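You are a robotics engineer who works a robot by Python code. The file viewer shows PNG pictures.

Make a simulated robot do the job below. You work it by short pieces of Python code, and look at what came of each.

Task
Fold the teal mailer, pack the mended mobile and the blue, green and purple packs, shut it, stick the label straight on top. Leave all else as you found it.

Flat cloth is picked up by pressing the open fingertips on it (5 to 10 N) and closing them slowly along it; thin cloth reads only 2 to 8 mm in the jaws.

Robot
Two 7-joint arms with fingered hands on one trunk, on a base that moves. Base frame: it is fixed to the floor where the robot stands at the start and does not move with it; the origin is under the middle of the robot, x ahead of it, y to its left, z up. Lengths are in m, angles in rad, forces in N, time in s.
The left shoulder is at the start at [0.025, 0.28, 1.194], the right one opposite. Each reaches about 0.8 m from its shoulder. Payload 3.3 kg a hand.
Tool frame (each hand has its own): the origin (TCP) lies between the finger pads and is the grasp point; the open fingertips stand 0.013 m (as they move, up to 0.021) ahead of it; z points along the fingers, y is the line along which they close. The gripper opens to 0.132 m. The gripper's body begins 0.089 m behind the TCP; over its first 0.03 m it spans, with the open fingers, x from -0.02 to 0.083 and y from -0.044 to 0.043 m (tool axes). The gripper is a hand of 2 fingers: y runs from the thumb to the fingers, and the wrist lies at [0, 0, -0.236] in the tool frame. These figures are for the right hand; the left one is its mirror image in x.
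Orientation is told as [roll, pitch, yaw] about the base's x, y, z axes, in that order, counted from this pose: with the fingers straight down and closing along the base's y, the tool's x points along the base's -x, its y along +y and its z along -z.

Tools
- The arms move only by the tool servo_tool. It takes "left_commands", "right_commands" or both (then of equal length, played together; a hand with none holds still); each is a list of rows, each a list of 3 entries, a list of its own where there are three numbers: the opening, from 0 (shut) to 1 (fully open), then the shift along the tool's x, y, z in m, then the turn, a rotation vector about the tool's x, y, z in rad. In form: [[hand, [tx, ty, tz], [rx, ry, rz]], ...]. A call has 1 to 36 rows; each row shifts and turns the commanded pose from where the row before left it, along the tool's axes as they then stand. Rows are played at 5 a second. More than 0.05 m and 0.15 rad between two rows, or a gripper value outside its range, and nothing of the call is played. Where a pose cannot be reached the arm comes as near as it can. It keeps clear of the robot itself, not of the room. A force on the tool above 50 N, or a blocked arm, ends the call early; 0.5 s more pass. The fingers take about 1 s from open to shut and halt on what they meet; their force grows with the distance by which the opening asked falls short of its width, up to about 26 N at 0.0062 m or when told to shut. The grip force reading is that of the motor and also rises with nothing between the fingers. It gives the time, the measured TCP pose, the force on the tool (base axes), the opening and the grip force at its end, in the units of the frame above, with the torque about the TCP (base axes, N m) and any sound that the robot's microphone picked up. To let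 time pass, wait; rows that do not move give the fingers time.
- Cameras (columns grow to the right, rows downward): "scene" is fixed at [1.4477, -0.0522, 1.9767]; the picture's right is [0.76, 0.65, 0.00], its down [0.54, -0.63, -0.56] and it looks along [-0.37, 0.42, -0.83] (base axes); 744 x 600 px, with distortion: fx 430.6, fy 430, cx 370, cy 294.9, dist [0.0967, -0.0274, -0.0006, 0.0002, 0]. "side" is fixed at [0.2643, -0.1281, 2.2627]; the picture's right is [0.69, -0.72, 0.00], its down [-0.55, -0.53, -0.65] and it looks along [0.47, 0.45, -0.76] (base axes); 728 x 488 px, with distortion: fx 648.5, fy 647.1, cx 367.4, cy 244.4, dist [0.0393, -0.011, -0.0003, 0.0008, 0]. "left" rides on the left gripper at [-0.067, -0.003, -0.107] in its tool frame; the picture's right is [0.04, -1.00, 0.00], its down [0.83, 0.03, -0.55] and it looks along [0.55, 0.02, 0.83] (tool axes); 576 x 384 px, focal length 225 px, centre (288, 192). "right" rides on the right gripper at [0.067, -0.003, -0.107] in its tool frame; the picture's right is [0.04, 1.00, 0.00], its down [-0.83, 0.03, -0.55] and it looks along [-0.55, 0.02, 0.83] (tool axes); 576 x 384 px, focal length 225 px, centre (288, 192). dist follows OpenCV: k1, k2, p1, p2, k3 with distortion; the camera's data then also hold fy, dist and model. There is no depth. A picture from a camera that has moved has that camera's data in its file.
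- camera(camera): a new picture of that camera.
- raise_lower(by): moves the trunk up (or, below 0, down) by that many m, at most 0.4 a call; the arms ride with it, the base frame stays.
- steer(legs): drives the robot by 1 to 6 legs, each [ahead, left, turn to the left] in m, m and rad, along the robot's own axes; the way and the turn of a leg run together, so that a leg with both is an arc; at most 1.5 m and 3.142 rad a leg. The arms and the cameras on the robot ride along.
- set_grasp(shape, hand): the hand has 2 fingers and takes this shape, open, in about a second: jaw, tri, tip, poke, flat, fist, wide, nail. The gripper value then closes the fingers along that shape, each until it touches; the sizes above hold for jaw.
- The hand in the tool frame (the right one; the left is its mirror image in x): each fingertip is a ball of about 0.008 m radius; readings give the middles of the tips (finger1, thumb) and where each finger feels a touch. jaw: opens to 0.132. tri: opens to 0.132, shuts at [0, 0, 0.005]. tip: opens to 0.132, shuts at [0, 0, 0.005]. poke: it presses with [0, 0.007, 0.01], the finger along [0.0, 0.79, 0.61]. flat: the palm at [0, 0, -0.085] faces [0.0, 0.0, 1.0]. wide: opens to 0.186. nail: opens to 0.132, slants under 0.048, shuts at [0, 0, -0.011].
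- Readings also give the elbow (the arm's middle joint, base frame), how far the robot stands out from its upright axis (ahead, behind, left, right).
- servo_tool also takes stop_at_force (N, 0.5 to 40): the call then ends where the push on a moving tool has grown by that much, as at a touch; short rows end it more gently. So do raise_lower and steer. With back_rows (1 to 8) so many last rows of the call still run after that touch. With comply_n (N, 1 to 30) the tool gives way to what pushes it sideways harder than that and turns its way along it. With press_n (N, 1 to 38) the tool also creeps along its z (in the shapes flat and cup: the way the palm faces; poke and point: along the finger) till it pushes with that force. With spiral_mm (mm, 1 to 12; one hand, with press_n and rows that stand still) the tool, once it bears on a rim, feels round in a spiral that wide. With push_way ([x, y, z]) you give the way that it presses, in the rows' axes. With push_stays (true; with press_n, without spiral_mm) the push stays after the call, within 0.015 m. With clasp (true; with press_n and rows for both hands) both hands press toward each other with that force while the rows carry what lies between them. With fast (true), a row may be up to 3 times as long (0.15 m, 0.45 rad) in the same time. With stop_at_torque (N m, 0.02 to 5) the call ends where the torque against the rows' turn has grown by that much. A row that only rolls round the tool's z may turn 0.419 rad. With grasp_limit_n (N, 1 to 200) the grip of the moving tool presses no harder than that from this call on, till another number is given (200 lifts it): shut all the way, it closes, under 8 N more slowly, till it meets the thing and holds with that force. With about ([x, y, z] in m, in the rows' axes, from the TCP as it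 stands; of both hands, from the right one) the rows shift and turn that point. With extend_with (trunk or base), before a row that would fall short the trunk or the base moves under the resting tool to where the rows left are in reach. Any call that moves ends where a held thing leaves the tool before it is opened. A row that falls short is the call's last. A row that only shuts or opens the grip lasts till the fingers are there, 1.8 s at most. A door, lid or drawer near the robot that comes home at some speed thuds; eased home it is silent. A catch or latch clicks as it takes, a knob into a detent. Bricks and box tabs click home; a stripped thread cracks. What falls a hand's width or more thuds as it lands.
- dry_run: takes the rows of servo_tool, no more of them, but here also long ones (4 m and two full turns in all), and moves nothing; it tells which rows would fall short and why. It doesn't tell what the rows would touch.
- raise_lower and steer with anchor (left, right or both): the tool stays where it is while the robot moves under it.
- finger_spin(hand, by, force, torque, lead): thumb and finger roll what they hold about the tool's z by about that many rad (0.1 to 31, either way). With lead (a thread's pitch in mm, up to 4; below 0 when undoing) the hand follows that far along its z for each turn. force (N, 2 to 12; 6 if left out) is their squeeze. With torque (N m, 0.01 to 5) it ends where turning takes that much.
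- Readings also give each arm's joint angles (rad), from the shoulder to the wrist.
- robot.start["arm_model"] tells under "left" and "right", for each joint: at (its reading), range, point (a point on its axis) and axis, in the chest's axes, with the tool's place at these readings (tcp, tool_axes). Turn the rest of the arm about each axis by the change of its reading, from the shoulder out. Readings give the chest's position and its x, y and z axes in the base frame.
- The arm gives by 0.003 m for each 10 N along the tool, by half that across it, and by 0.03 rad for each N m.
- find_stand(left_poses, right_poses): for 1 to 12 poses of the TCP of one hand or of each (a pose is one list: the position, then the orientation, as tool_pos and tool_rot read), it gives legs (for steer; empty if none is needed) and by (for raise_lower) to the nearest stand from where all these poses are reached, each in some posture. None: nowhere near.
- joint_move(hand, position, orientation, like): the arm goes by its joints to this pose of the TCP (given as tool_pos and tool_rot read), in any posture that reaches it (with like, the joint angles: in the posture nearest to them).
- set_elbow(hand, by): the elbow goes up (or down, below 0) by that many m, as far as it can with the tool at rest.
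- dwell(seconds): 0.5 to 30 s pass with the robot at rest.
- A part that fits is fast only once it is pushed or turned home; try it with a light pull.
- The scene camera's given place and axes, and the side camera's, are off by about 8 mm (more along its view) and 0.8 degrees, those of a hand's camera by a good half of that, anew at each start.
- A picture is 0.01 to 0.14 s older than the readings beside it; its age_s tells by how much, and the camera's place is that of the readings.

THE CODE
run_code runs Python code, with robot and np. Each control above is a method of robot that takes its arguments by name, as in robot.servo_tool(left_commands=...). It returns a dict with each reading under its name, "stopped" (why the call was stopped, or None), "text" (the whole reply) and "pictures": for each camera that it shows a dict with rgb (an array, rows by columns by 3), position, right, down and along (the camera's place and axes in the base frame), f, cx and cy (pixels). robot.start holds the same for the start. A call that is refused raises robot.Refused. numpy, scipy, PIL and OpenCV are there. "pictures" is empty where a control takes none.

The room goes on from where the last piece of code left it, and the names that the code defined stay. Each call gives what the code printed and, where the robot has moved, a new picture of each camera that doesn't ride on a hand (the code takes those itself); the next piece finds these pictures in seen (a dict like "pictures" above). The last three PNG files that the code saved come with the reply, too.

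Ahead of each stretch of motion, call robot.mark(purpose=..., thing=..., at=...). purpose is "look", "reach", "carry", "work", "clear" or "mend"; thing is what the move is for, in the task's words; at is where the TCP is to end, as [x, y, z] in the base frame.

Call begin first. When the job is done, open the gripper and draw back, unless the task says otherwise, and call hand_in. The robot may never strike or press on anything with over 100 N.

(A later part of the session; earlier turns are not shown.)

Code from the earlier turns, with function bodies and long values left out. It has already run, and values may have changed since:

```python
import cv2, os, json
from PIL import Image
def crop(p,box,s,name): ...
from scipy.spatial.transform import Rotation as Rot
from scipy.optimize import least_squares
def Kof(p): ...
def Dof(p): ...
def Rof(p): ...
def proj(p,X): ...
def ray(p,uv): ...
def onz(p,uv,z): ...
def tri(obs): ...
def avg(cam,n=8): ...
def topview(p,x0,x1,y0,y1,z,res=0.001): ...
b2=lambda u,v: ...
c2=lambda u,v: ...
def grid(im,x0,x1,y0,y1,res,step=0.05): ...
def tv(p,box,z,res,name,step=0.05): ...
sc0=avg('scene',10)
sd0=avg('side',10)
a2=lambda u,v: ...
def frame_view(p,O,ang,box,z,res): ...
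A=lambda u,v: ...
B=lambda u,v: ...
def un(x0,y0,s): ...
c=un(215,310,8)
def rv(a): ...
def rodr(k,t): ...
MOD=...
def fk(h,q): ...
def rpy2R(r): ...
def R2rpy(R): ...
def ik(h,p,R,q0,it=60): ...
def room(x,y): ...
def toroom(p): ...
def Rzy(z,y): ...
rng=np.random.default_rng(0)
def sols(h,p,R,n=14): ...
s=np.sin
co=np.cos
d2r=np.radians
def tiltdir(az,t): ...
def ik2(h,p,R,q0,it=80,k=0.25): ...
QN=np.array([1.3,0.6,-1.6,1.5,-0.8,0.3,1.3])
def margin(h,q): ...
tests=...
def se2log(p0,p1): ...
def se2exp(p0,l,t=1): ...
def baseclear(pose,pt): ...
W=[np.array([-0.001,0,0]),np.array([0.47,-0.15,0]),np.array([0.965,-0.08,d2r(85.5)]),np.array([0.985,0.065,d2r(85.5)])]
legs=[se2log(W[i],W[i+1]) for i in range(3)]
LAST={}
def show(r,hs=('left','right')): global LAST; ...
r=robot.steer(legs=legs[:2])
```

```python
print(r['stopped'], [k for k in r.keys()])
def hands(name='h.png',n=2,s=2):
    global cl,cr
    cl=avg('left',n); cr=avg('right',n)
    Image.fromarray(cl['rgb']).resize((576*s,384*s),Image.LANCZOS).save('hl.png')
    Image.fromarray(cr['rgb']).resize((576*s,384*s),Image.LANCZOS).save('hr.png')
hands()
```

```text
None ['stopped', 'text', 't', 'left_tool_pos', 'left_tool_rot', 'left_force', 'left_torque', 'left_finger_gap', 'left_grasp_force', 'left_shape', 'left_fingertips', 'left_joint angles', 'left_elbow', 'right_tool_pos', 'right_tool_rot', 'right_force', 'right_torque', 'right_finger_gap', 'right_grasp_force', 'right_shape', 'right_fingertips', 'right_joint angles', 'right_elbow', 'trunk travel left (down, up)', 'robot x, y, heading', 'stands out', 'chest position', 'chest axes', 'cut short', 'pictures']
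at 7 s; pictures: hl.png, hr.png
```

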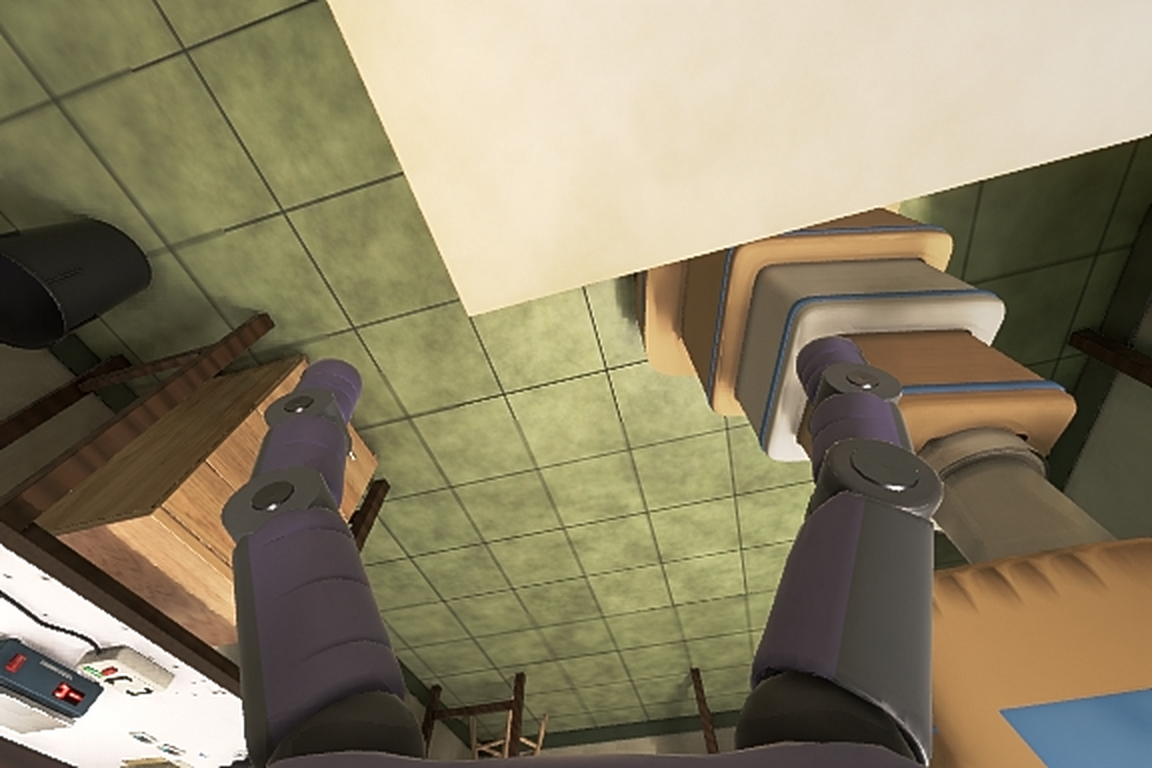

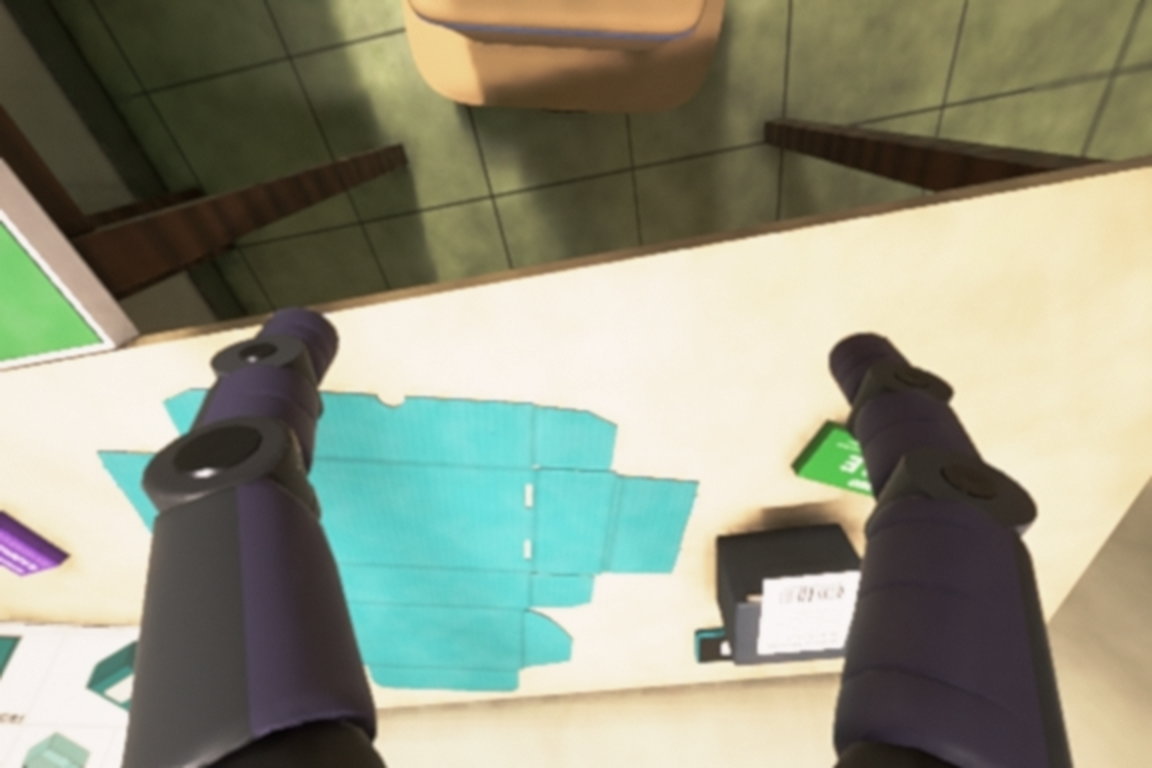

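```python
pose=np.array(LAST['robot x, y, heading'])
def torobot(P,pose):
    c_,s_=np.cos(pose[2]),np.sin(pose[2]); return (np.atleast_2d(P)[:,:2]-pose[:2])@np.array([[c_,s_],[-s_,c_]]).T
L=onz(cr,[(201,72),(203,81),(383,61),(383,70)],0); print(L,torobot(L,pose))
for z in(0.12,0.18): print(torobot(onz(cr,[(203,5),(207,30),(226,51),(280,56),(335,53),(355,35),(361,5)],z),pose))
print(onz(cr,[(349,240.5),(336,286),(49,226),(266,234),(200,203)],0.79))
print(tri([(cr,(349,240.5)),(sc0,b2(326,452)),(sd0,c2(667,831))]),tri([(cr,(336,286)),(sc0,b2(476,336)),(sd0,c2(510,672))]))
```

```text
[[1.318  0.2362 0.    ]
 [1.3173 0.2721 0.    ]
 [0.5241 0.2084 0.    ]
 [0.5168 0.2427 0.    ]] [[ 0.3377 -0.3456]
 [ 0.3736 -0.3428]
 [ 0.2626  0.4452]
 [ 0.2964  0.4546]]
[[ 0.1183 -0.2625]
 [ 0.1881 -0.2598]
 [ 0.2499 -0.1983]
 [ 0.2575  0.0055]
 [ 0.2391  0.2131]
 [ 0.1806  0.2771]
 [ 0.0959  0.2803]]
[[ 0.1241 -0.2446]
 [ 0.1897 -0.242 ]
 [ 0.2477 -0.1842]
 [ 0.2549  0.0074]
 [ 0.2376  0.2025]
 [ 0.1826  0.2627]
 [ 0.103   0.2657]]
[[0.8108 0.4759 0.79  ]
 [0.822  0.6305 0.79  ]
 [1.404  0.4269 0.79  ]
 [0.9796 0.455  0.79  ]
 [1.0942 0.376  0.79  ]]
(array([0.8224, 0.4403, 0.8099]), array([0.0106, 0.0083, 0.0068])) (array([0.8335, 0.5738, 0.814 ]), array([0.0115, 0.0102, 0.0081]))
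at 7 s; pictures: none, as the robot has not moved
```

```python
cr_a=cr; cl_a=cl
robot.mark(purpose='reach',thing='teal mailer',at=[0.96,0.345,1.01])
r=robot.steer(legs=[[0.145,-0.018,-0.015]]); show(r)
hands()
```

```text
t: 9.8
left_tool_pos: [0.5974, 0.3951, 1.0393]
left_tool_rot: [0.0, 0.001, 1.491]
left_force: [-0.4, -0.3, -0.6]
left_torque: [-0.01, 0.0, -0.02]
left_finger_gap: 0.1321
left_grasp_force: 0.1
left_shape: jaw
left_fingertips: [[0.0001, 0.0741, 0.0049], [0.0003, -0.0751, 0.0047]]
left_joint angles: [-0.195, 2.349, 0.332, 2.173, -1.098, 0.613, -2.164]
left_elbow: [0.506, 0.2037, 1.3913]
right_tool_pos: [0.9641, 0.3532, 1.0137]
right_tool_rot: [-0.002, 0.0, 1.494]
right_force: [0.6, 0.6, -0.1]
right_torque: [0.04, -0.03, 0.01]
right_finger_gap: 0.1319
right_grasp_force: 0.0
right_shape: jaw
right_fingertips: [[0.0003, 0.0741, 0.0054], [0.0004, -0.0742, 0.0048]]
right_joint angles: [2.077, -0.271, -1.555, 1.545, -1.463, 0.464, 1.843]
right_elbow: [1.1717, 0.3237, 1.3193]
trunk travel left (down, up): [-0.475, 0.286]
robot x, y, heading: [0.9781, 0.0697, 1.492]
stands out: [0.387, 0.304, 0.56, 0.342]
chest position: [0.9749, 0.0785, 1.1937]
chest axes: [[0.0779, 0.9966, -0.0285], [-0.997, 0.0779, -0.0022], [0.0, 0.0286, 0.9996]]
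at 10 s; pictures: scene, side, hl.png, hr.png
```

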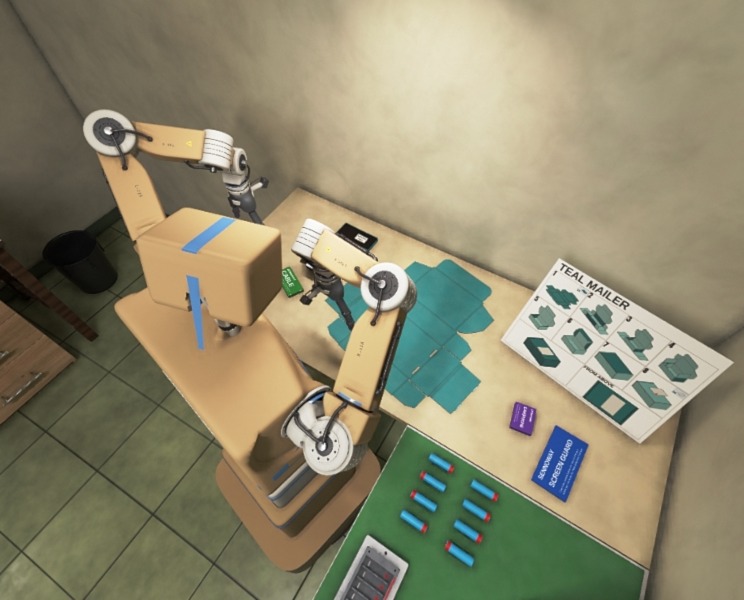

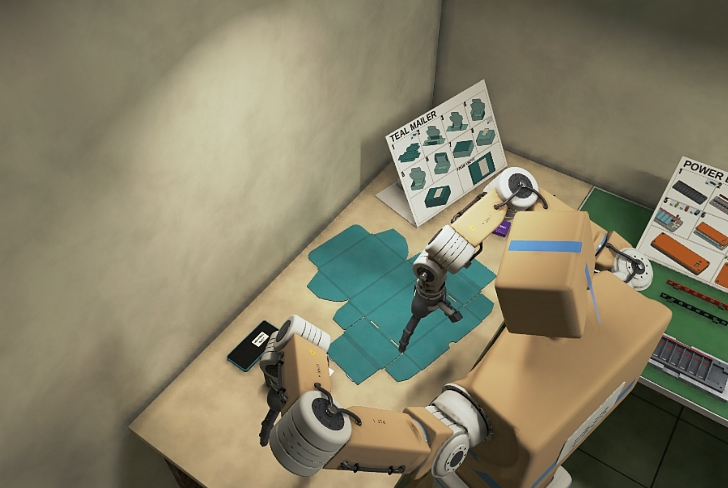

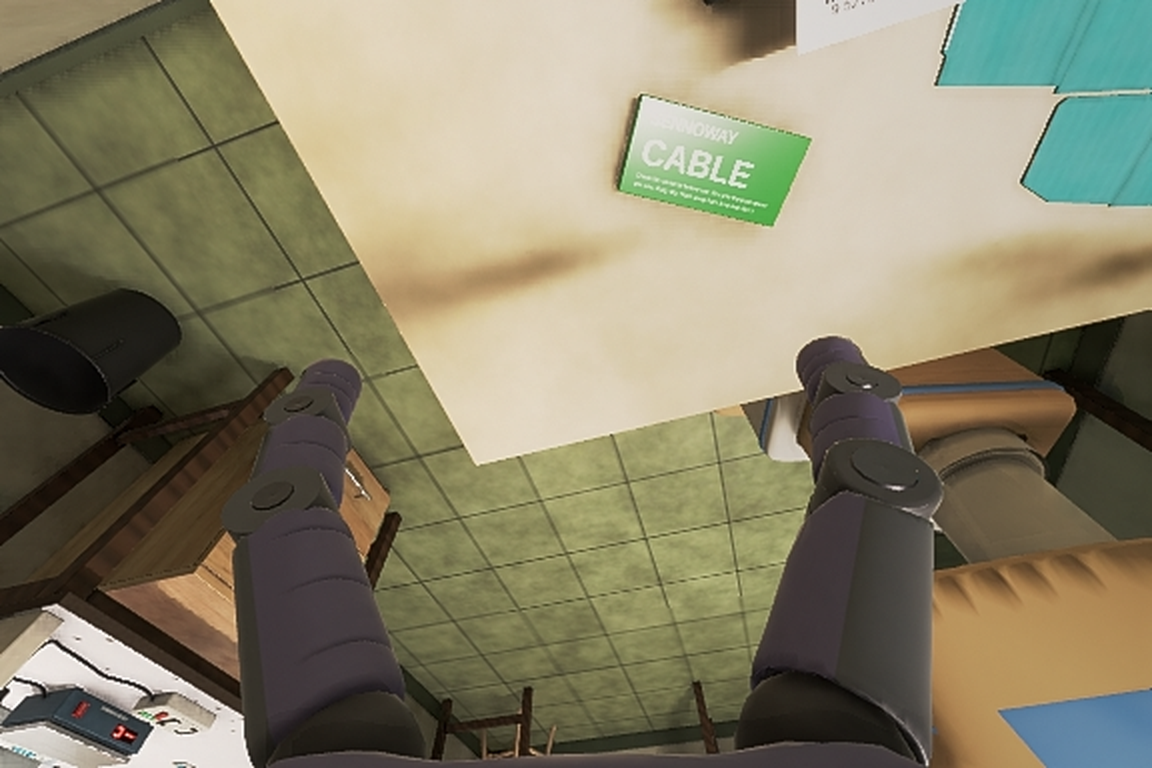

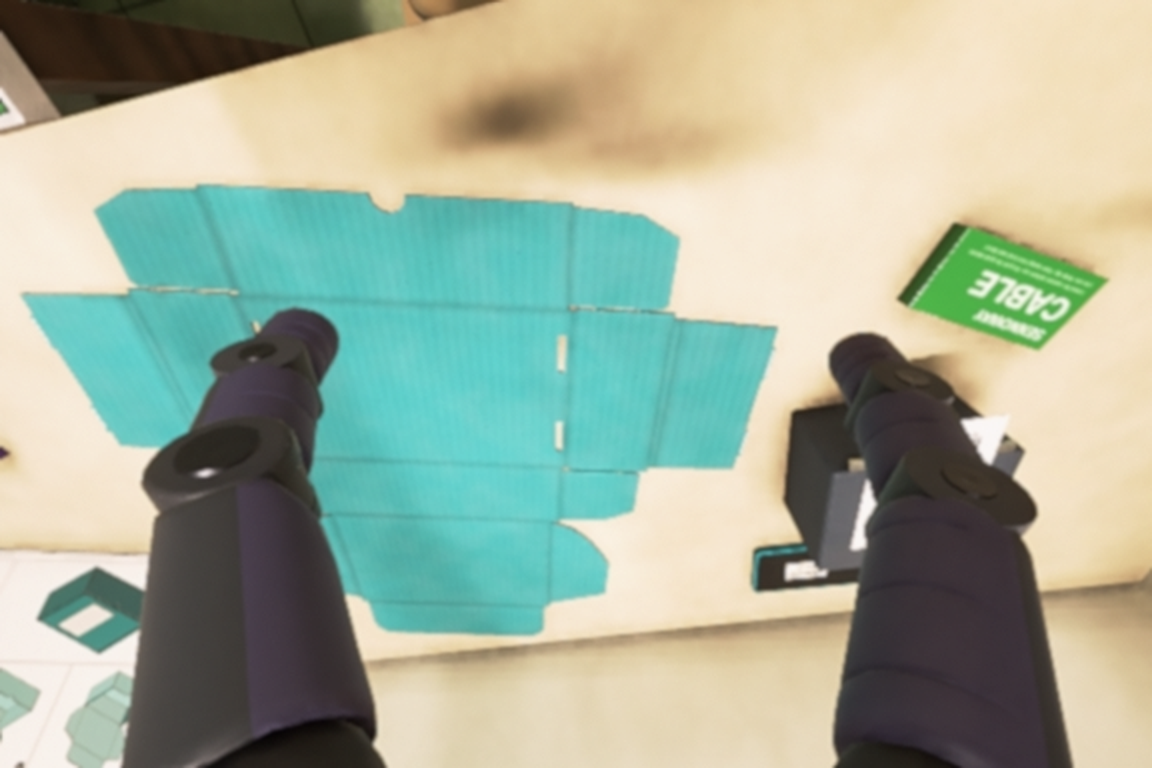

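```python
sc1=avg('scene',3); sd1=avg('side',3); cr_b=cr; cl_b=cl
CORR={k:np.zeros(6) for k in('scene','side','left','right')}
def fix(p,cam,x=None):
    x=CORR[cam] if x is None else x
    R=Rof(p); q=dict(p); q['position']=p['position']+R.T@x[:3]; Rn=rv(x[3:])@R
    q['right'],q['down'],q['along']=Rn; return q
def tips(r,h):
    R=rpy2R(r[h+'_tool_rot']); return np.array(r[h+'_tool_pos'])+np.array(r[h+'_fingertips'])@R.T
def mont(items,s=10,w=16):
    ims=[]
    for p,uv in items:
        u,v=np.round(uv).astype(int); im=np.pad(p['rgb'],((w,w),(w,w),(0,0)))[v:v+2*w,u:u+2*w]
        im=cv2.resize(im,None,fx=s,fy=s,interpolation=cv2.INTER_CUBIC); im=(255*(im/255.)**0.7).astype(np.uint8)
        cv2.drawMarker(im,(int((uv[0]-u+w+.5)*s),int((uv[1]-v+w+.5)*s)),(255,0,0),cv2.MARKER_CROSS,9,1); ims.append(im)
    while len(ims)%4: ims.append(ims[0]*0)
    return np.vstack([np.hstack(ims[i:i+4]) for i in range(0,len(ims),4)])
TI=[(sc0,X) for h in('left','right') for X in tips(robot.start,h)]+[(sc1,tips(LAST,'right')[1]),(sd1,tips(LAST,'right')[0]),(sd1,tips(LAST,'left')[0]),(sc1,tips(LAST,'left')[1])]
items=[(p,proj(p,X)[0]) for p,X in TI]
for p,uv in items: print(uv)
Image.fromarray(mont(items)).save('a.png')
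items=[(cr,u) for u in proj(cr,tips(LAST,'right'))]+[(cl,u) for u in proj(cl,tips(LAST,'left'))]
for p,uv in items: print(uv)
Image.fromarray(mont(items,5,32)).save('b.png')
```

```text
[207.9775 164.0314]
[168.1966 187.5649]
[104.7879 230.5788]
[ 53.4364 260.0705]
[351.4953 322.5673]
[403.8399 341.4031]
[265.6056 435.8086]
[267.0123 237.279 ]
[417.5067 187.9152]
[159.0158 179.188 ]
[160.5237 185.2073]
[415.7193 176.6703]
at 10 s; pictures: a.png, b.png
```

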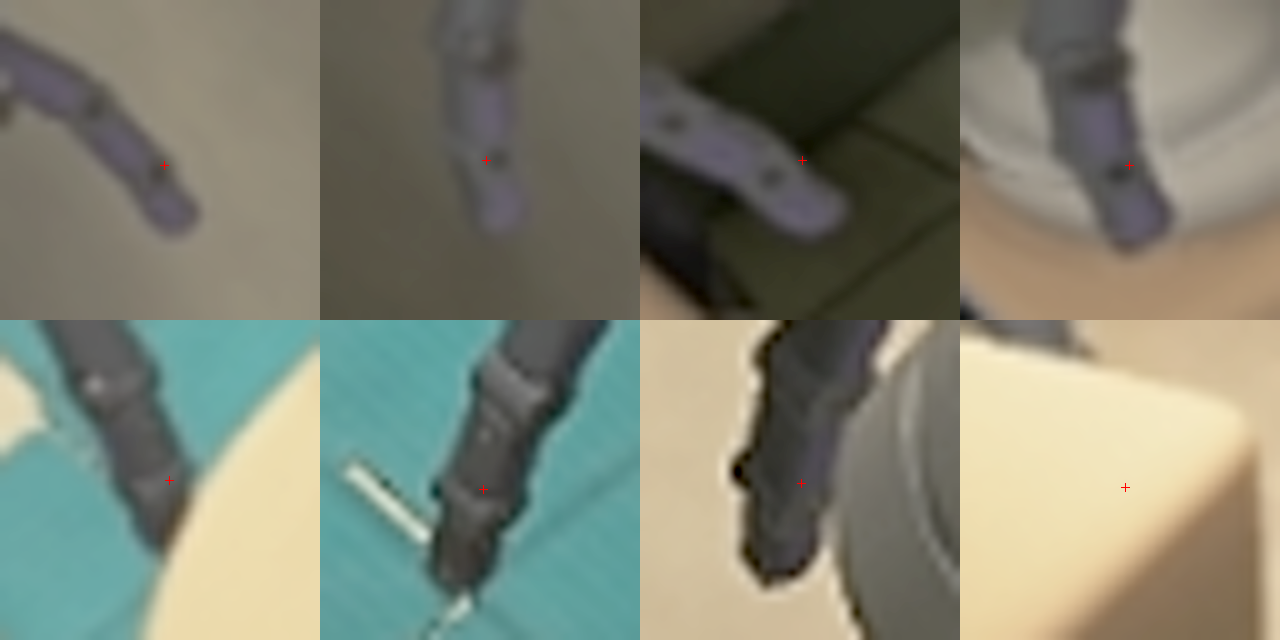

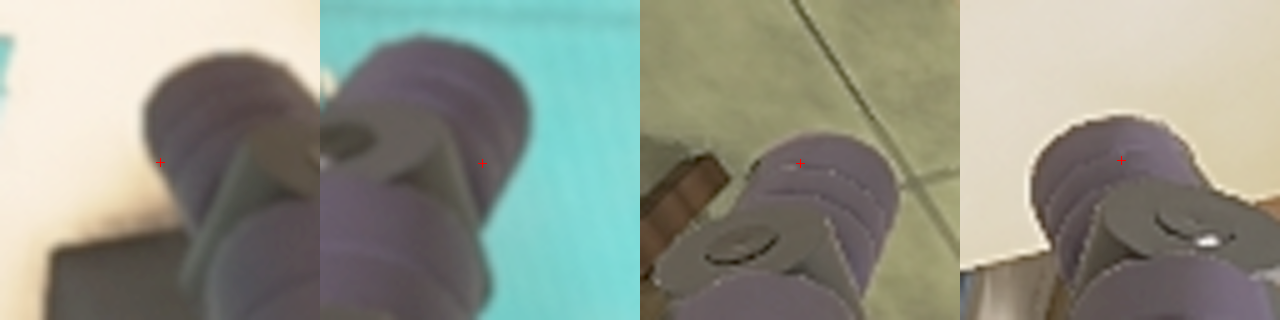

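```python
h2=lambda u,v:((u+.5)/2-.5,(v+.5)/2-.5)
KN=[] # known 3d points: (cam,pic,X,uv,sigma)
for i,d in {0:(1,4.8),1:(1.3,5.2),2:(1.6,5.1),3:(1.5,5.6),5:(-2,7.1),6:(-2.2,6.7)}.items():
    p,X=TI[i]; KN.append(('scene' if i<5 else 'side',p,X,proj(p,X)[0]+d,0.7))
for cam,p,ds in(('right',cr_b,[(12.4,-7.4),(-7.4,-10.4)]),('left',cl_b,[(5,8.4),(-2.2,5.6)])):
    for X,d in zip(tips(LAST,cam),ds): KN.append((cam,p,X,proj(p,X)[0]+d,2.0))
SC=lambda u,v:('scene',sc0,b2(u,v),0.4); SD=lambda u,v:('side',sd0,c2(u,v),0.4)
RA=lambda u,v:('right',cr_a,h2(u,v),0.8); RB=lambda u,v:('right',cr_b,h2(u,v),0.8); LA=lambda u,v:('left',cl_a,h2(u,v),0.8); LB=lambda u,v:('left',cl_b,h2(u,v),0.8)
PT={ # name:(onplane,obs)
'Lin_near':(1,[SC(326,452),SD(667,831),RA(698,481),RB(777,327),LB(935,85)]),
'Lin_far':(1,[SC(476,336),SD(510,672),RA(673,572),RB(733,467)]),
'Rin_near':(1,[SC(954,1020),SD(1293,343),RA(98,451),RB(22,293)]),
'Rin_far':(1,[SC(1105,857),SD(1135,220),RB(121,444)]),
'Lwing':(1,[SC(776,257),SD(436,388),RA(570,659),RB(606,594)]),
'Rwing':(1,[SC(1170,550),SD(824,129)]),
'FLear':(1,[SC(337,584),SD(846,819),RA(617,424),RB(680,237),LB(1020,183)]),
'FRear':(1,[SC(770,990),SD(1280,466),RA(164,402),RB(95,210)]),
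'slotLF':(1,[SC(520,570),SD(831,644),RA(528.5,495),RB(561.5,353)]),
'slotLB':(1,[SC(608,496),SD(741,560),RA(527.5,549),RB(559.5,435)]),
'slotRF':(1,[SC(779,802),SD(1091,443)]),'slotRB':(1,[SC(868,716),SD(1001,369)]),
'corner':(2,[('scene',sc0,(187,296),1.0),LA(470,315),LB(477,465)]),
'gr1':(0,[SC(76,311),('side',sd0,c(745,1085),.5),RB(1108,279),LB(620,189)]),
'gr2':(0,[SC(148,281),('side',sd0,c(670,935),.5),RB(1040,350),LB(643,95)]),
'gr3':(0,[SC(219,398),('side',sd0,c(1005,780),.5),RB(909,305),LB(811,138)]),
'gr4':(0,[SC(146,430),('side',sd0,c(1087,928),.5),RB(967,226),LB(773,226)]),
'lab1':(0,[SC(215,264),('side',sd0,c(796,678),.5),RB(1010,416),LB(797,54)]),
'lab4':(0,[SC(411,194),('side',sd0,c(657,299),.5),RA(758,652)]),
}
CAMS=['scene','side','left','right']
def BA():
    names=list(PT); X0=[tri([(fix(p,cm),uv) for cm,p,uv,_ in PT[n][1]])[0] for n in names]
    def res(x,verbose=False):
        C={k:x[6*i:6*i+6] for i,k in enumerate(CAMS)}; zt=x[24]; X=x[25:].reshape(-1,3); out=[]
        for k in CAMS:
            f=1 if k in('scene','side') else 0.6
            out+=list(C[k]/(np.array([.008,.008,.014,.012,.012,.012])*f))
        for cm,p,P,uv,sg in KN:
            e=proj(fix(p,cm,C[cm]),P)[0]-uv; out+=list(e/sg)
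            if verbose: print('kn',cm,e.round(1))
        for n,P in zip(names,X):
            es=[]
            for cm,p,uv,sg in PT[n][1]:
                e=proj(fix(p,cm,C[cm]),P)[0]-uv; out+=list(e/sg); es.append(round(float(np.linalg.norm(e)),1))
            if PT[n][0]: out.append((P[2]-zt+(0.002 if PT[n][0]==2 else 0))/0.001)
            if verbose: print(n,P,es)
        if ZT is not None: out.append((zt-ZT)/0.0005)
        return np.array(out)
    s_=least_squares(res,np.r_[np.concatenate([CORR[k] for k in CAMS]),0.8,np.ravel(X0)],loss='soft_l1',x_scale=0.01)
    res(s_.x,True)
    for i,k in enumerate(CAMS): CORR[k]=s_.x[6*i:6*i+6]; print(k,CORR[k])
    print('zt',s_.x[24]); return dict(zip(names,s_.x[25:].reshape(-1,3))),s_.x[24]
ZT=None
XP,zt=BA()
```

```text
kn scene [-0.3  0.3]
kn scene [-0.3 -0.1]
kn scene [-0.3  0. ]
kn scene [ 0.1 -0.4]
kn side [ 0.1 -0.4]
kn side [0.2 0.2]
kn right [-0.7 -0.2]
kn right [-0.7  2.2]
kn left [-0.  -1.1]
kn left [-1.7 -0.1]
Lin_near [0.827  0.4401 0.8233] [0.2, 0.3, 0.5, 0.2, 0.6]
Lin_far [0.8375 0.5753 0.8234] [0.3, 0.4, 0.7, 0.3]
Rin_near [1.3472 0.3966 0.823 ] [0.2, 0.1, 0.5, 0.3]
Rin_far [1.3585 0.5311 0.8235] [0.1, 0.2, 0.5]
Lwing [0.949  0.7595 0.8233] [0.1, 0.2, 0.6, 0.7]
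Rwing [1.278  0.7324 0.8233] [0.1, 0.1]
FLear [0.9018 0.3744 0.8234] [0.2, 0.4, 0.3, 0.2, 0.5]
FRear [1.2626 0.345  0.8236] [0.2, 0.3, 1.0, 0.3]
slotLF [0.9808 0.456  0.8232] [0.0, 0.2, 0.3, 0.5]
slotLB [0.9871 0.5339 0.8232] [0.0, 0.2, 0.4, 0.2]
slotRF [1.1979 0.4378 0.8231] [0.3, 0.3]
slotRB [1.2042 0.5155 0.8231] [0.1, 0.2]
corner [0.4744 0.1678 0.8211] [1.6, 0.2, 0.5]
gr1 [0.6306 0.4076 0.8375] [0.4, 0.2, 0.6, 0.3]
gr2 [0.6472 0.4574 0.8375] [0.4, 0.2, 0.2, 0.3]
gr3 [0.7499 0.4217 0.8358] [0.5, 0.4, 0.7, 0.4]
gr4 [0.7332 0.3713 0.8358] [0.4, 0.2, 0.3, 0.4]
lab1 [0.71   0.4667 0.8968] [0.3, 0.3, 0.9, 0.5]
lab4 [0.7676 0.5911 0.8983] [0.5, 0.3, 0.3]
scene [ 0.0019 -0.0043 -0.0047 -0.006   0.0013 -0.0024]
side [ 0.0028 -0.0018 -0.0038 -0.0092 -0.0008  0.0005]
left [-0.0018 -0.0037 -0.0047  0.0001 -0.0078 -0.0094]
right [-0.0012  0.0045  0.0092 -0.0056 -0.0009 -0.0012]
zt 0.8232726840747914
at 10 s; pictures: none, as the robot has not moved
```

```python
O=np.mean([XP[k] for k in('slotLF','slotLB','slotRF','slotRB')],0); dd=XP['Rin_near']+XP['Rin_far']-XP['Lin_near']-XP['Lin_far']; ang=np.arctan2(dd[1],dd[0]); print(O,np.degrees(ang))
bx=(-0.3,0.3,-0.17,0.39)
for p,n in((fix(sd0,'side'),'b.png'),(fix(cr_b,'right'),'c.png')):
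    Image.fromarray(grid(frame_view(p,O,ang,bx,zt,0.0005),*bx,0.0005)).save(n)
crop(cl_b,(450,0,576,115),8,'a.png')
```

```text
[1.0925 0.4858 0.8232] -4.813225452540836
at 10 s; pictures: b.png, c.png, a.png
```

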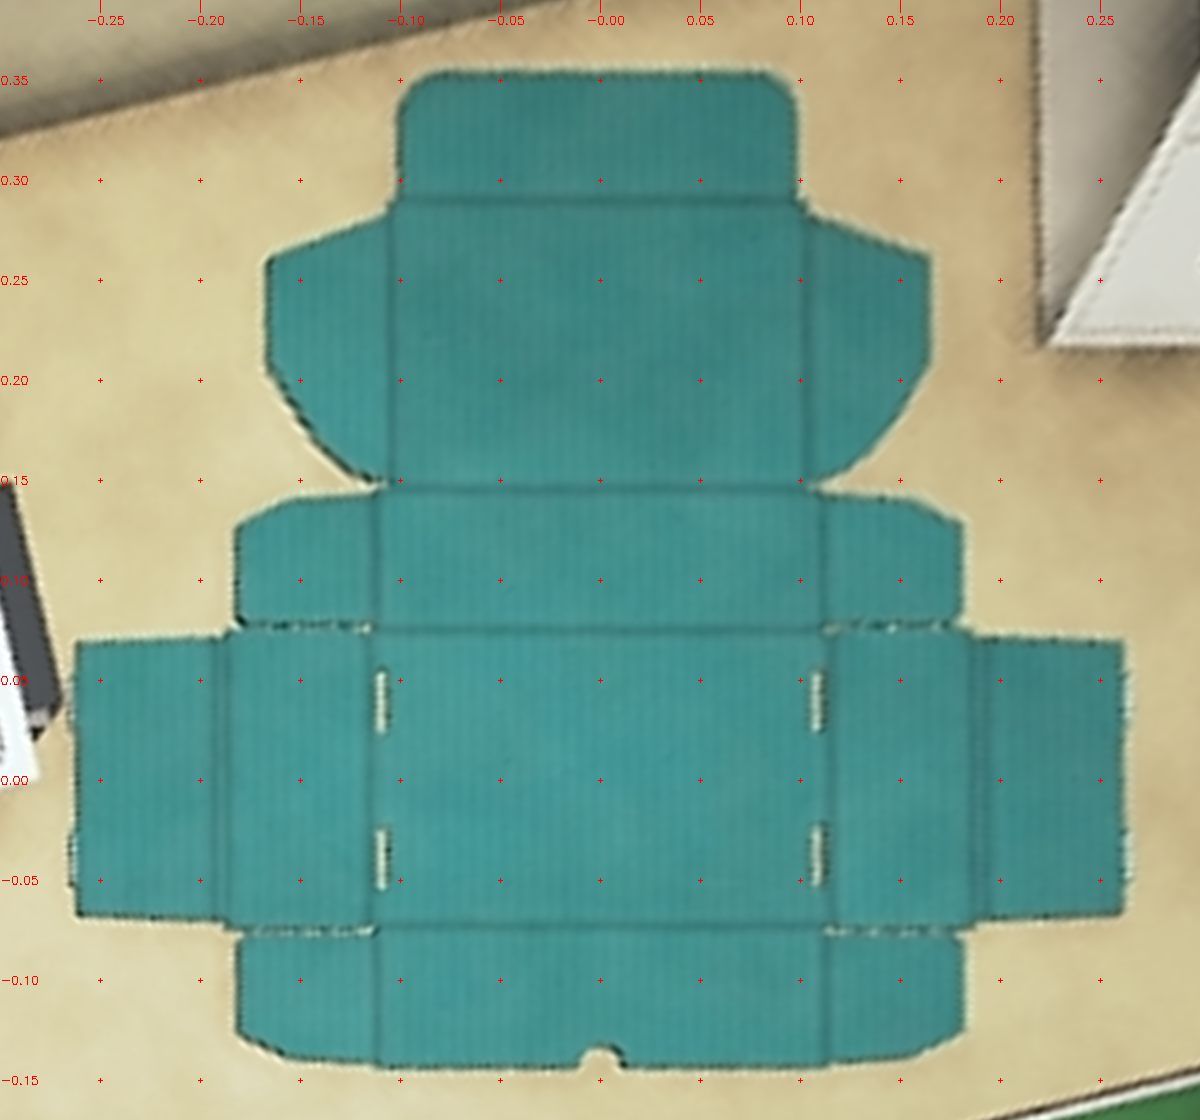

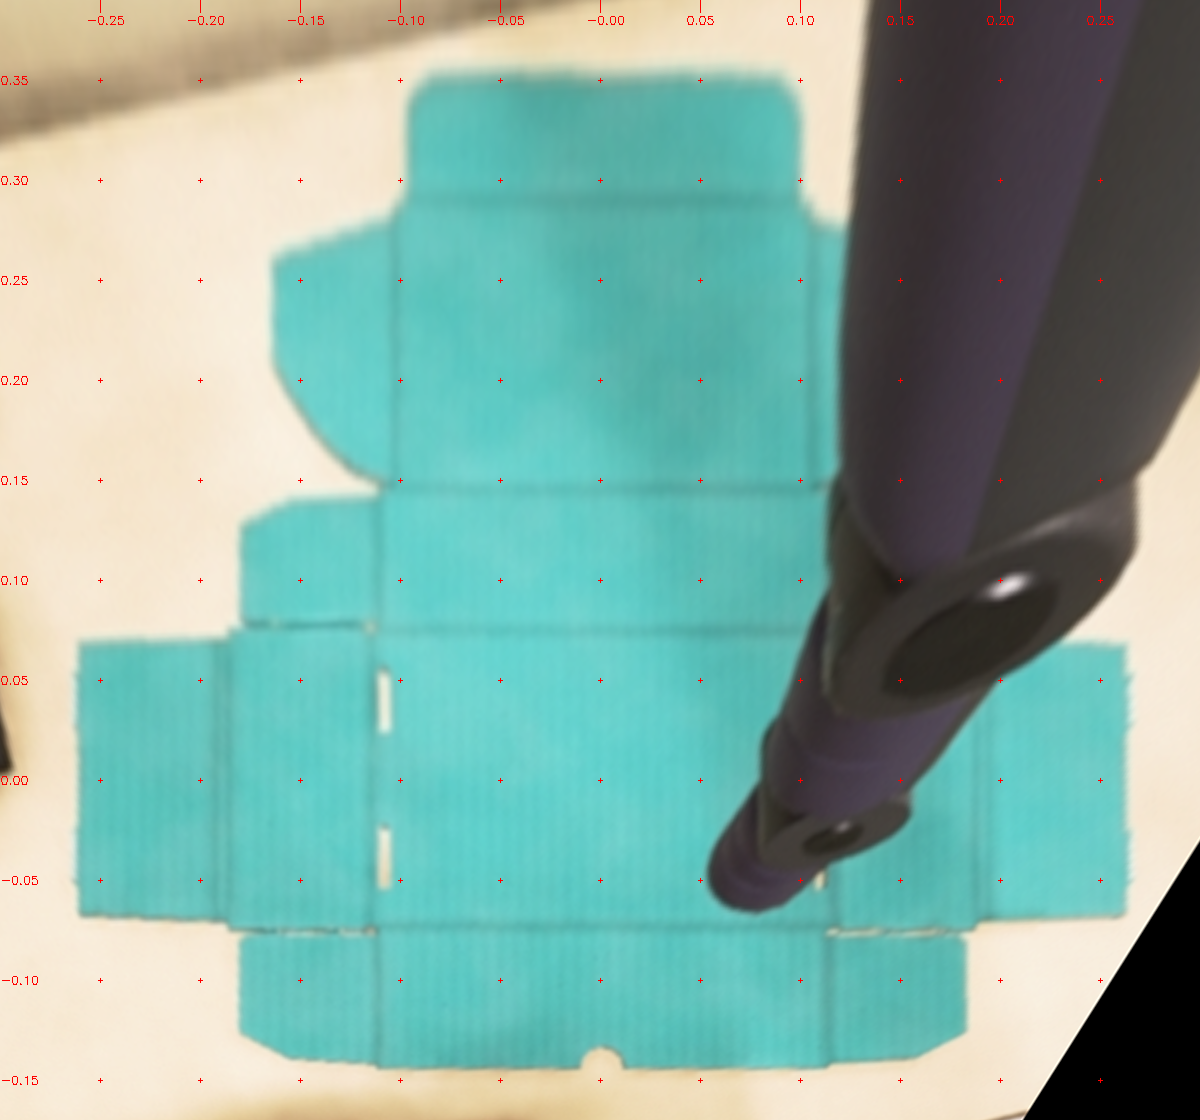

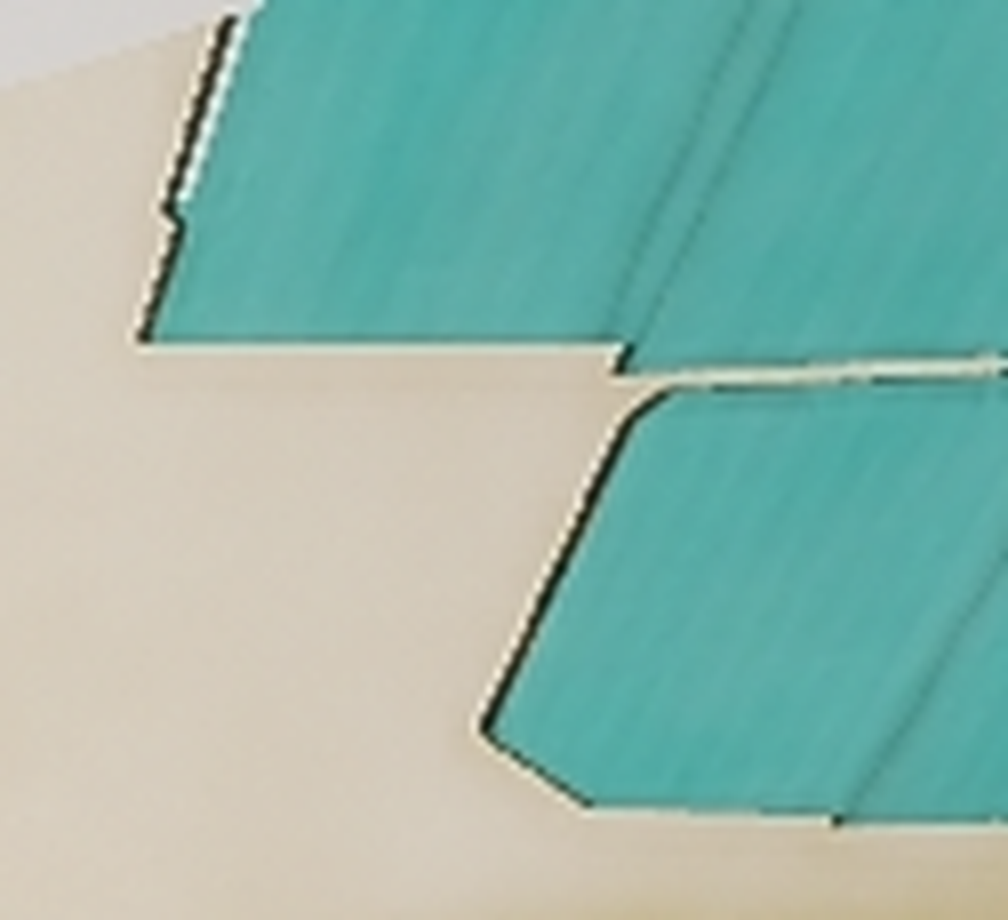

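```python
from scipy.spatial.transform import Slerp
BO=np.array([1.0925,0.4858,0.8232]); BA_=ang   # box frame origin (top of the base) and yaw
def RB_(): return rodr(np.array([0,0,1.]),BA_)
def Bp(u,v,w=0): return BO+RB_()@np.array([u,v,w],float)
def Bd(d): return RB_()@np.array(d,float)
def toB(P): return (np.array(P)-BO)@RB_()
def pose(h,r=None):
    r=LAST if r is None else r
    return np.array(r[h+'_tool_pos']),rpy2R(r[h+'_tool_rot'])
def chest(): 
    return np.array(LAST['chest position']),Rot.from_matrix(np.array(LAST['chest axes']).T).as_matrix()
def ikw(h,p,R,q0=None,**k):
    pc,Rc=chest(); q,e=ik2(h,Rc.T@(np.array(p)-pc),Rc.T@R,QN if q0 is None else q0,**k); return q,e
def chk(h,p,R,q0=None):
    q,e=ikw(h,p,R,q0); pc,Rc=chest(); P=fk(h,q)[2]@Rc.T+pc
    return 'err %.1f mg %.2f q %s elbowB %s'%(e*1000,margin(h,q),q.round(2),toB(P[3]).round(2))
def Rt(az,tilt,roll=0,h='right'):
    """tool z tilted by 'tilt' deg toward box azimuth az (0=+u, 90=+v); roll 0: tool y in the tilt plane, pointing up/forward; roll about z"""
    a_,t_=d2r(az),d2r(tilt); hd=np.array([np.cos(a_),np.sin(a_),0])
    z=hd*np.sin(t_)+np.array([0,0,-np.cos(t_)]); y=hd*np.cos(t_)+np.array([0,0,np.sin(t_)])
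    return RB_()@np.c_[np.cross(y,z),y,z]@rodr(np.array([0,0,1.]),d2r(roll))
def interp(p0,R0_,g0,wps,vs=0.04,ws=0.13):
    """wps: (p,R,g[,n]) -> dense list of poses"""
    out=[]
    for w in wps:
        p1,R1,g1=np.array(w[0],float),w[1],w[2]; rvv=Rot.from_matrix(R0_.T@R1).as_rotvec()
        n=max(1,int(np.ceil(np.linalg.norm(p1-p0)/vs-1e-6)),int(np.ceil(np.linalg.norm(rvv)/ws-1e-6)),w[3] if len(w)>3 else 1)
        for i in range(1,n+1):
            t=i/n; out.append((p0+(p1-p0)*t,R0_@rv(rvv*t),g0+(g1-g0)*t))
        p0,R0_,g0=p1,R1,g1
    return out
def torows(p0,R0_,P):
    rows=[]
    for p,R,g in P:
        rows.append([float(np.clip(g,0,1)),[float(x) for x in R0_.T@(p-p0)],[float(x) for x in Rot.from_matrix(R0_.T@R).as_rotvec()]]); p0,R0_=p,R
    return rows
G={'left':1.0,'right':1.0}
def plan(h,wps,start=None,**k):
    p0,R0_=pose(h) if start is None else start
    return torows(p0,R0_,interp(p0,R0_,G[h],wps,**k))
def brief(r,hs=('left','right')):
    LAST.update({k:v for k,v in r.items() if k not in('pictures',)})
    known=set(robot.start.keys())
    print('t',r.get('t'),'stopped:',r['stopped'],{k:v for k,v in r.items() if k not in known})
    for h in hs:
        if h+'_tool_pos' not in r: continue
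        p,R=pose(h,r); T=toB(tips(r,h))
        print(' ',h,'tcpB',toB(p).round(4),'zB',(RB_().T@R[:,2]).round(2),'F_B',(RB_().T@np.array(r[h+'_force'])).round(1),'gap',r[h+'_finger_gap'],'gf',r[h+'_grasp_force'],'tipsB',T.round(4).tolist(),'q',np.round(r[h+'_joint angles'],2).tolist())
def run(left=None,right=None,dry=False,**kw):
    if left and right:
        n=max(len(left),len(right))
        left=left+[[left[-1][0],[0,0,0],[0,0,0]]]*(n-len(left)); right=right+[[right[-1][0],[0,0,0],[0,0,0]]]*(n-len(right))
    a_={}
    if left: a_['left_commands']=left
    if right: a_['right_commands']=right
    if dry:
        r=robot.dry_run(**a_); print('DRY',len(left or right),r['text']); return r
    r=robot.servo_tool(**a_,**kw)
    if left: G['left']=left[-1][0]
    if right: G['right']=right[-1][0]
    brief(r,[h for h,x in(('left',left),('right',right)) if x]); return r
RH_L=Rt(0,25)   # left: tilted toward +u
print(RH_L, chk('left',Bp(-0.03,-0.01,0.013),RH_L))
print(chk('left',Bp(-0.08,-0.02,0.12),RH_L))
for az in(90,110,130):
  for tl in (10,25,40):
    for ro in(0,180):
        print(az,tl,ro,chk('right',Bp(0.05,-0.14,0.013),Rt(az,tl,ro),QN+np.array([0,0,0,0,0,0,-3.0*(ro>0)])))
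```

```text
[[ 0.0839  0.9031  0.4211]
 [ 0.9965 -0.076  -0.0355]
 [ 0.      0.4226 -0.9063]] err 0.0 mg 0.37 q [ 1.54 -0.03 -1.85  1.21 -0.87  0.17  1.29] elbowB [-0.33 -0.11  0.35]
err 0.0 mg 0.58 q [ 1.86  0.18 -1.88  1.57 -0.86  0.31  1.51] elbowB [-0.39 -0.12  0.44]
90 10 0 err 155.7 mg 0.02 q [ 1.56  0.19 -1.81  2.22 -1.45 -0.33  2.98] elbowB [ 0.23 -0.11  0.35]
90 10 180 err 0.0 mg 0.28 q [ 1.84  0.06 -2.13  2.24 -1.07 -0.27  0.52] elbowB [ 0.19 -0.11  0.43]
90 25 0 err 287.5 mg 0.02 q [ 1.77 -0.17 -2.18  2.37 -1.35 -0.58  2.98] elbowB [ 0.13 -0.12  0.4 ]
90 25 180 err 0.0 mg 0.14 q [ 1.84 -0.25 -2.25  2.38 -1.25 -0.57  1.03] elbowB [ 0.11 -0.13  0.42]
90 40 0 err 0.0 mg 0.08 q [ 0.77  0.48 -1.72  2.41 -0.08 -1.93  1.79] elbowB [ 0.31 -0.22  0.17]
90 40 180 err 0.0 mg 0.08 q [ 0.78  0.48 -1.74  2.41 -0.07 -1.93 -1.35] elbowB [ 0.31 -0.21  0.17]
110 10 0 err 57.7 mg 0.02 q [ 1.64  0.24 -1.91  2.25 -1.3  -0.34  2.98] elbowB [ 0.24 -0.11  0.37]
110 10 180 err 0.0 mg 0.25 q [ 1.82  0.15 -2.12  2.26 -1.05 -0.31  0.1 ] elbowB [ 0.22 -0.11  0.42]
110 25 0 err 149.5 mg 0.02 q [ 1.88 -0.08 -2.35  2.44 -0.97 -0.76  2.98] elbowB [ 0.15 -0.12  0.43]
110 25 180 err 0.0 mg 0.07 q [ 1.8  -0.03 -2.26  2.44 -1.15 -0.76  0.48] elbowB [ 0.17 -0.11  0.41]
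110 40 0 err 1.2 mg 0.02 q [ 0.81  0.7  -1.71  2.49 -0.2  -1.57  1.61] elbowB [ 0.37 -0.23  0.2 ]
110 40 180 err 1.1 mg 0.02 q [ 0.83  0.7  -1.73  2.49 -0.18 -1.57 -1.53] elbowB [ 0.37 -0.23  0.2 ]
130 10 0 err 0.0 mg 0.21 q [ 1.76  0.26 -2.06  2.26 -1.06 -0.31  2.79] elbowB [ 0.25 -0.11  0.4 ]
130 10 180 err 0.0 mg 0.25 q [ 1.79  0.25 -2.09  2.26 -1.02 -0.31 -0.35] elbowB [ 0.25 -0.11  0.41]
130 25 0 err 0.0 mg 0.07 q [ 1.68  0.37 -2.13  2.44 -0.99 -0.76  2.77] elbowB [ 0.28 -0.12  0.38]
130 25 180 err 0.0 mg 0.07 q [ 1.67  0.37 -2.12  2.44 -1.   -0.76 -0.37] elbowB [ 0.28 -0.12  0.38]
130 40 0 err 2.8 mg 0.02 q [ 0.94  0.88 -1.67  2.49 -0.51 -1.11  1.64] elbowB [ 0.41 -0.23  0.24]
130 40 180 err 2.8 mg 0.02 q [ 0.95  0.88 -1.67  2.49 -0.51 -1.11 -1.5 ] elbowB [ 0.41 -0.23  0.24]
at 10 s; pictures: none, as the robot has not moved
```

```python
robot.mark(purpose='reach',thing='teal mailer',at=[0.964,0.353,1.09])
r=robot.raise_lower(by=0.08); brief(r); print(r['chest position'],r['chest axes'])
r=robot.set_grasp(shape='nail',hand='right'); print(r['text']); brief(r)
for az in(90,110,130):
  for tl in (10,25,40):
    for ro in(180,):
        print(az,tl,ro,chk('right',Bp(0.05,-0.14,0.013),Rt(az,tl,ro),QN+np.array([0,0,0,0,0,0,-1.0*(ro>0)])))
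print(chk('left',Bp(-0.03,-0.01,0.013),RH_L))
hands()
```

```text
t 11.4 stopped: None {}
  left tcpB [-0.4846 -0.13    0.2958] zB [ 0. -0. -1.] F_B [0.2 0.  0. ] gap 0.1321 gf 0.0 tipsB [[-0.5587, -0.1305, 0.2909], [-0.4095, -0.1299, 0.2911]] q [-0.18, 2.45, 0.21, 2.17, -0.94, 0.64, -2.15]
  right tcpB [-0.1173 -0.1424  0.2684] zB [ 0. -0. -1.] F_B [-0.  -1.   0.1] gap 0.1319 gf 0.1 tipsB [[-0.1913, -0.1433, 0.2629], [-0.0431, -0.1423, 0.2637]] q [2.06, -0.27, -1.57, 1.52, -1.46, 0.47, 1.83]
[0.9756, 0.0757, 1.2731] [[0.0779, 0.9969, -0.0129], [-0.997, 0.0778, -0.0022], [-0.0012, 0.013, 0.9999]]
t: 12.3
left_tool_pos: [0.5995, 0.396, 1.1206]
left_tool_rot: [0.0, 0.001, 1.491]
left_force: [-0.4, -0.8, -0.3]
left_torque: [0.03, 0.0, 0.0]
left_finger_gap: 0.1321
left_grasp_force: 0.1
left_shape: jaw
left_fingertips: [[0.0001, 0.0741, 0.0049], [0.0003, -0.0751, 0.0047]]
left_joint angles: [-0.183, 2.452, 0.208, 2.166, -0.941, 0.635, -2.145]
left_elbow: [0.5261, 0.2002, 1.4921]
right_tool_pos: [0.9641, 0.3532, 1.0919]
right_tool_rot: [-0.002, 0.0, 1.493]
right_force: [-0.7, -0.4, 0.5]
right_torque: [0.0, 0.06, -0.02]
right_finger_gap: 0.1319
right_grasp_force: 0.1
right_shape: nail
right_fingertips: [[0.0003, 0.0741, 0.0054], [0.0004, -0.0742, 0.0048]]
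right_joint angles: [2.061, -0.271, -1.564, 1.529, -1.461, 0.466, 1.827]
right_elbow: [1.1714, 0.3156, 1.4009]
trunk travel left (down, up): [-0.555, 0.206]
robot x, y, heading: [0.9781, 0.0697, 1.492]
stands out: [0.387, 0.304, 0.538, 0.342]
chest position: [0.9757, 0.0755, 1.2731]
chest axes: [[0.0779, 0.9969, -0.0127], [-0.997, 0.0779, -0.0021], [-0.0011, 0.0128, 0.9999]]
t 12.3 stopped: None {}
  left tcpB [-0.4837 -0.1308  0.2974] zB [ 0. -0. -1.] F_B [-0.3 -0.8 -0.3] gap 0.1321 gf 0.1 tipsB [[-0.5578, -0.1313, 0.2925], [-0.4086, -0.1308, 0.2927]] q [-0.18, 2.45, 0.21, 2.17, -0.94, 0.64, -2.14]
  right tcpB [-0.1168 -0.1429  0.2687] zB [ 0.  0. -1.] F_B [-0.7 -0.5  0.5] gap 0.1319 gf 0.1 tipsB [[-0.1909, -0.1437, 0.2632], [-0.0426, -0.1428, 0.264]] q [2.06, -0.27, -1.56, 1.53, -1.46, 0.47, 1.83]
90 10 180 err 0.0 mg 0.36 q [ 1.51  0.1  -2.16  2.02 -1.11 -0.47  0.31] elbowB [ 0.2  -0.11  0.42]
90 25 180 err 0.0 mg 0.17 q [ 1.48 -0.15 -2.32  2.11 -1.29 -0.78  0.79] elbowB [ 0.13 -0.12  0.4 ]
90 40 180 err 117.8 mg 0.02 q [ 1.33 -0.38 -2.55  2.06 -1.45 -0.83  1.58] elbowB [ 0.08 -0.15  0.36]
110 10 180 err 0.0 mg 0.39 q [ 1.48  0.19 -2.12  2.04 -1.07 -0.51 -0.13] elbowB [ 0.23 -0.11  0.41]
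110 25 180 err 0.0 mg 0.32 q [ 1.38  0.18 -2.18  2.18 -1.15 -0.96  0.04] elbowB [ 0.23 -0.12  0.38]
110 40 180 err 0.0 mg 0.31 q [ 1.17  0.29 -2.21  2.2  -0.97 -1.45 -0.22] elbowB [ 0.26 -0.14  0.32]
130 10 180 err 0.0 mg 0.43 q [ 1.45  0.28 -2.07  2.05 -1.03 -0.5  -0.59] elbowB [ 0.26 -0.12  0.4 ]
130 25 180 err 0.0 mg 0.32 q [ 1.16  0.57 -1.89  2.19 -0.89 -0.91 -0.97] elbowB [ 0.33 -0.17  0.34]
130 40 180 err 0.0 mg 0.29 q [ 0.65  0.86 -1.79  2.22  0.24 -0.93 -2.24] elbowB [ 0.4  -0.28  0.28]
err 0.0 mg 0.30 q [ 1.3  -0.1  -1.83  0.93 -0.84  0.13  1.05] elbowB [-0.31 -0.13  0.36]
at 12 s; pictures: scene, side, hl.png, hr.png
```

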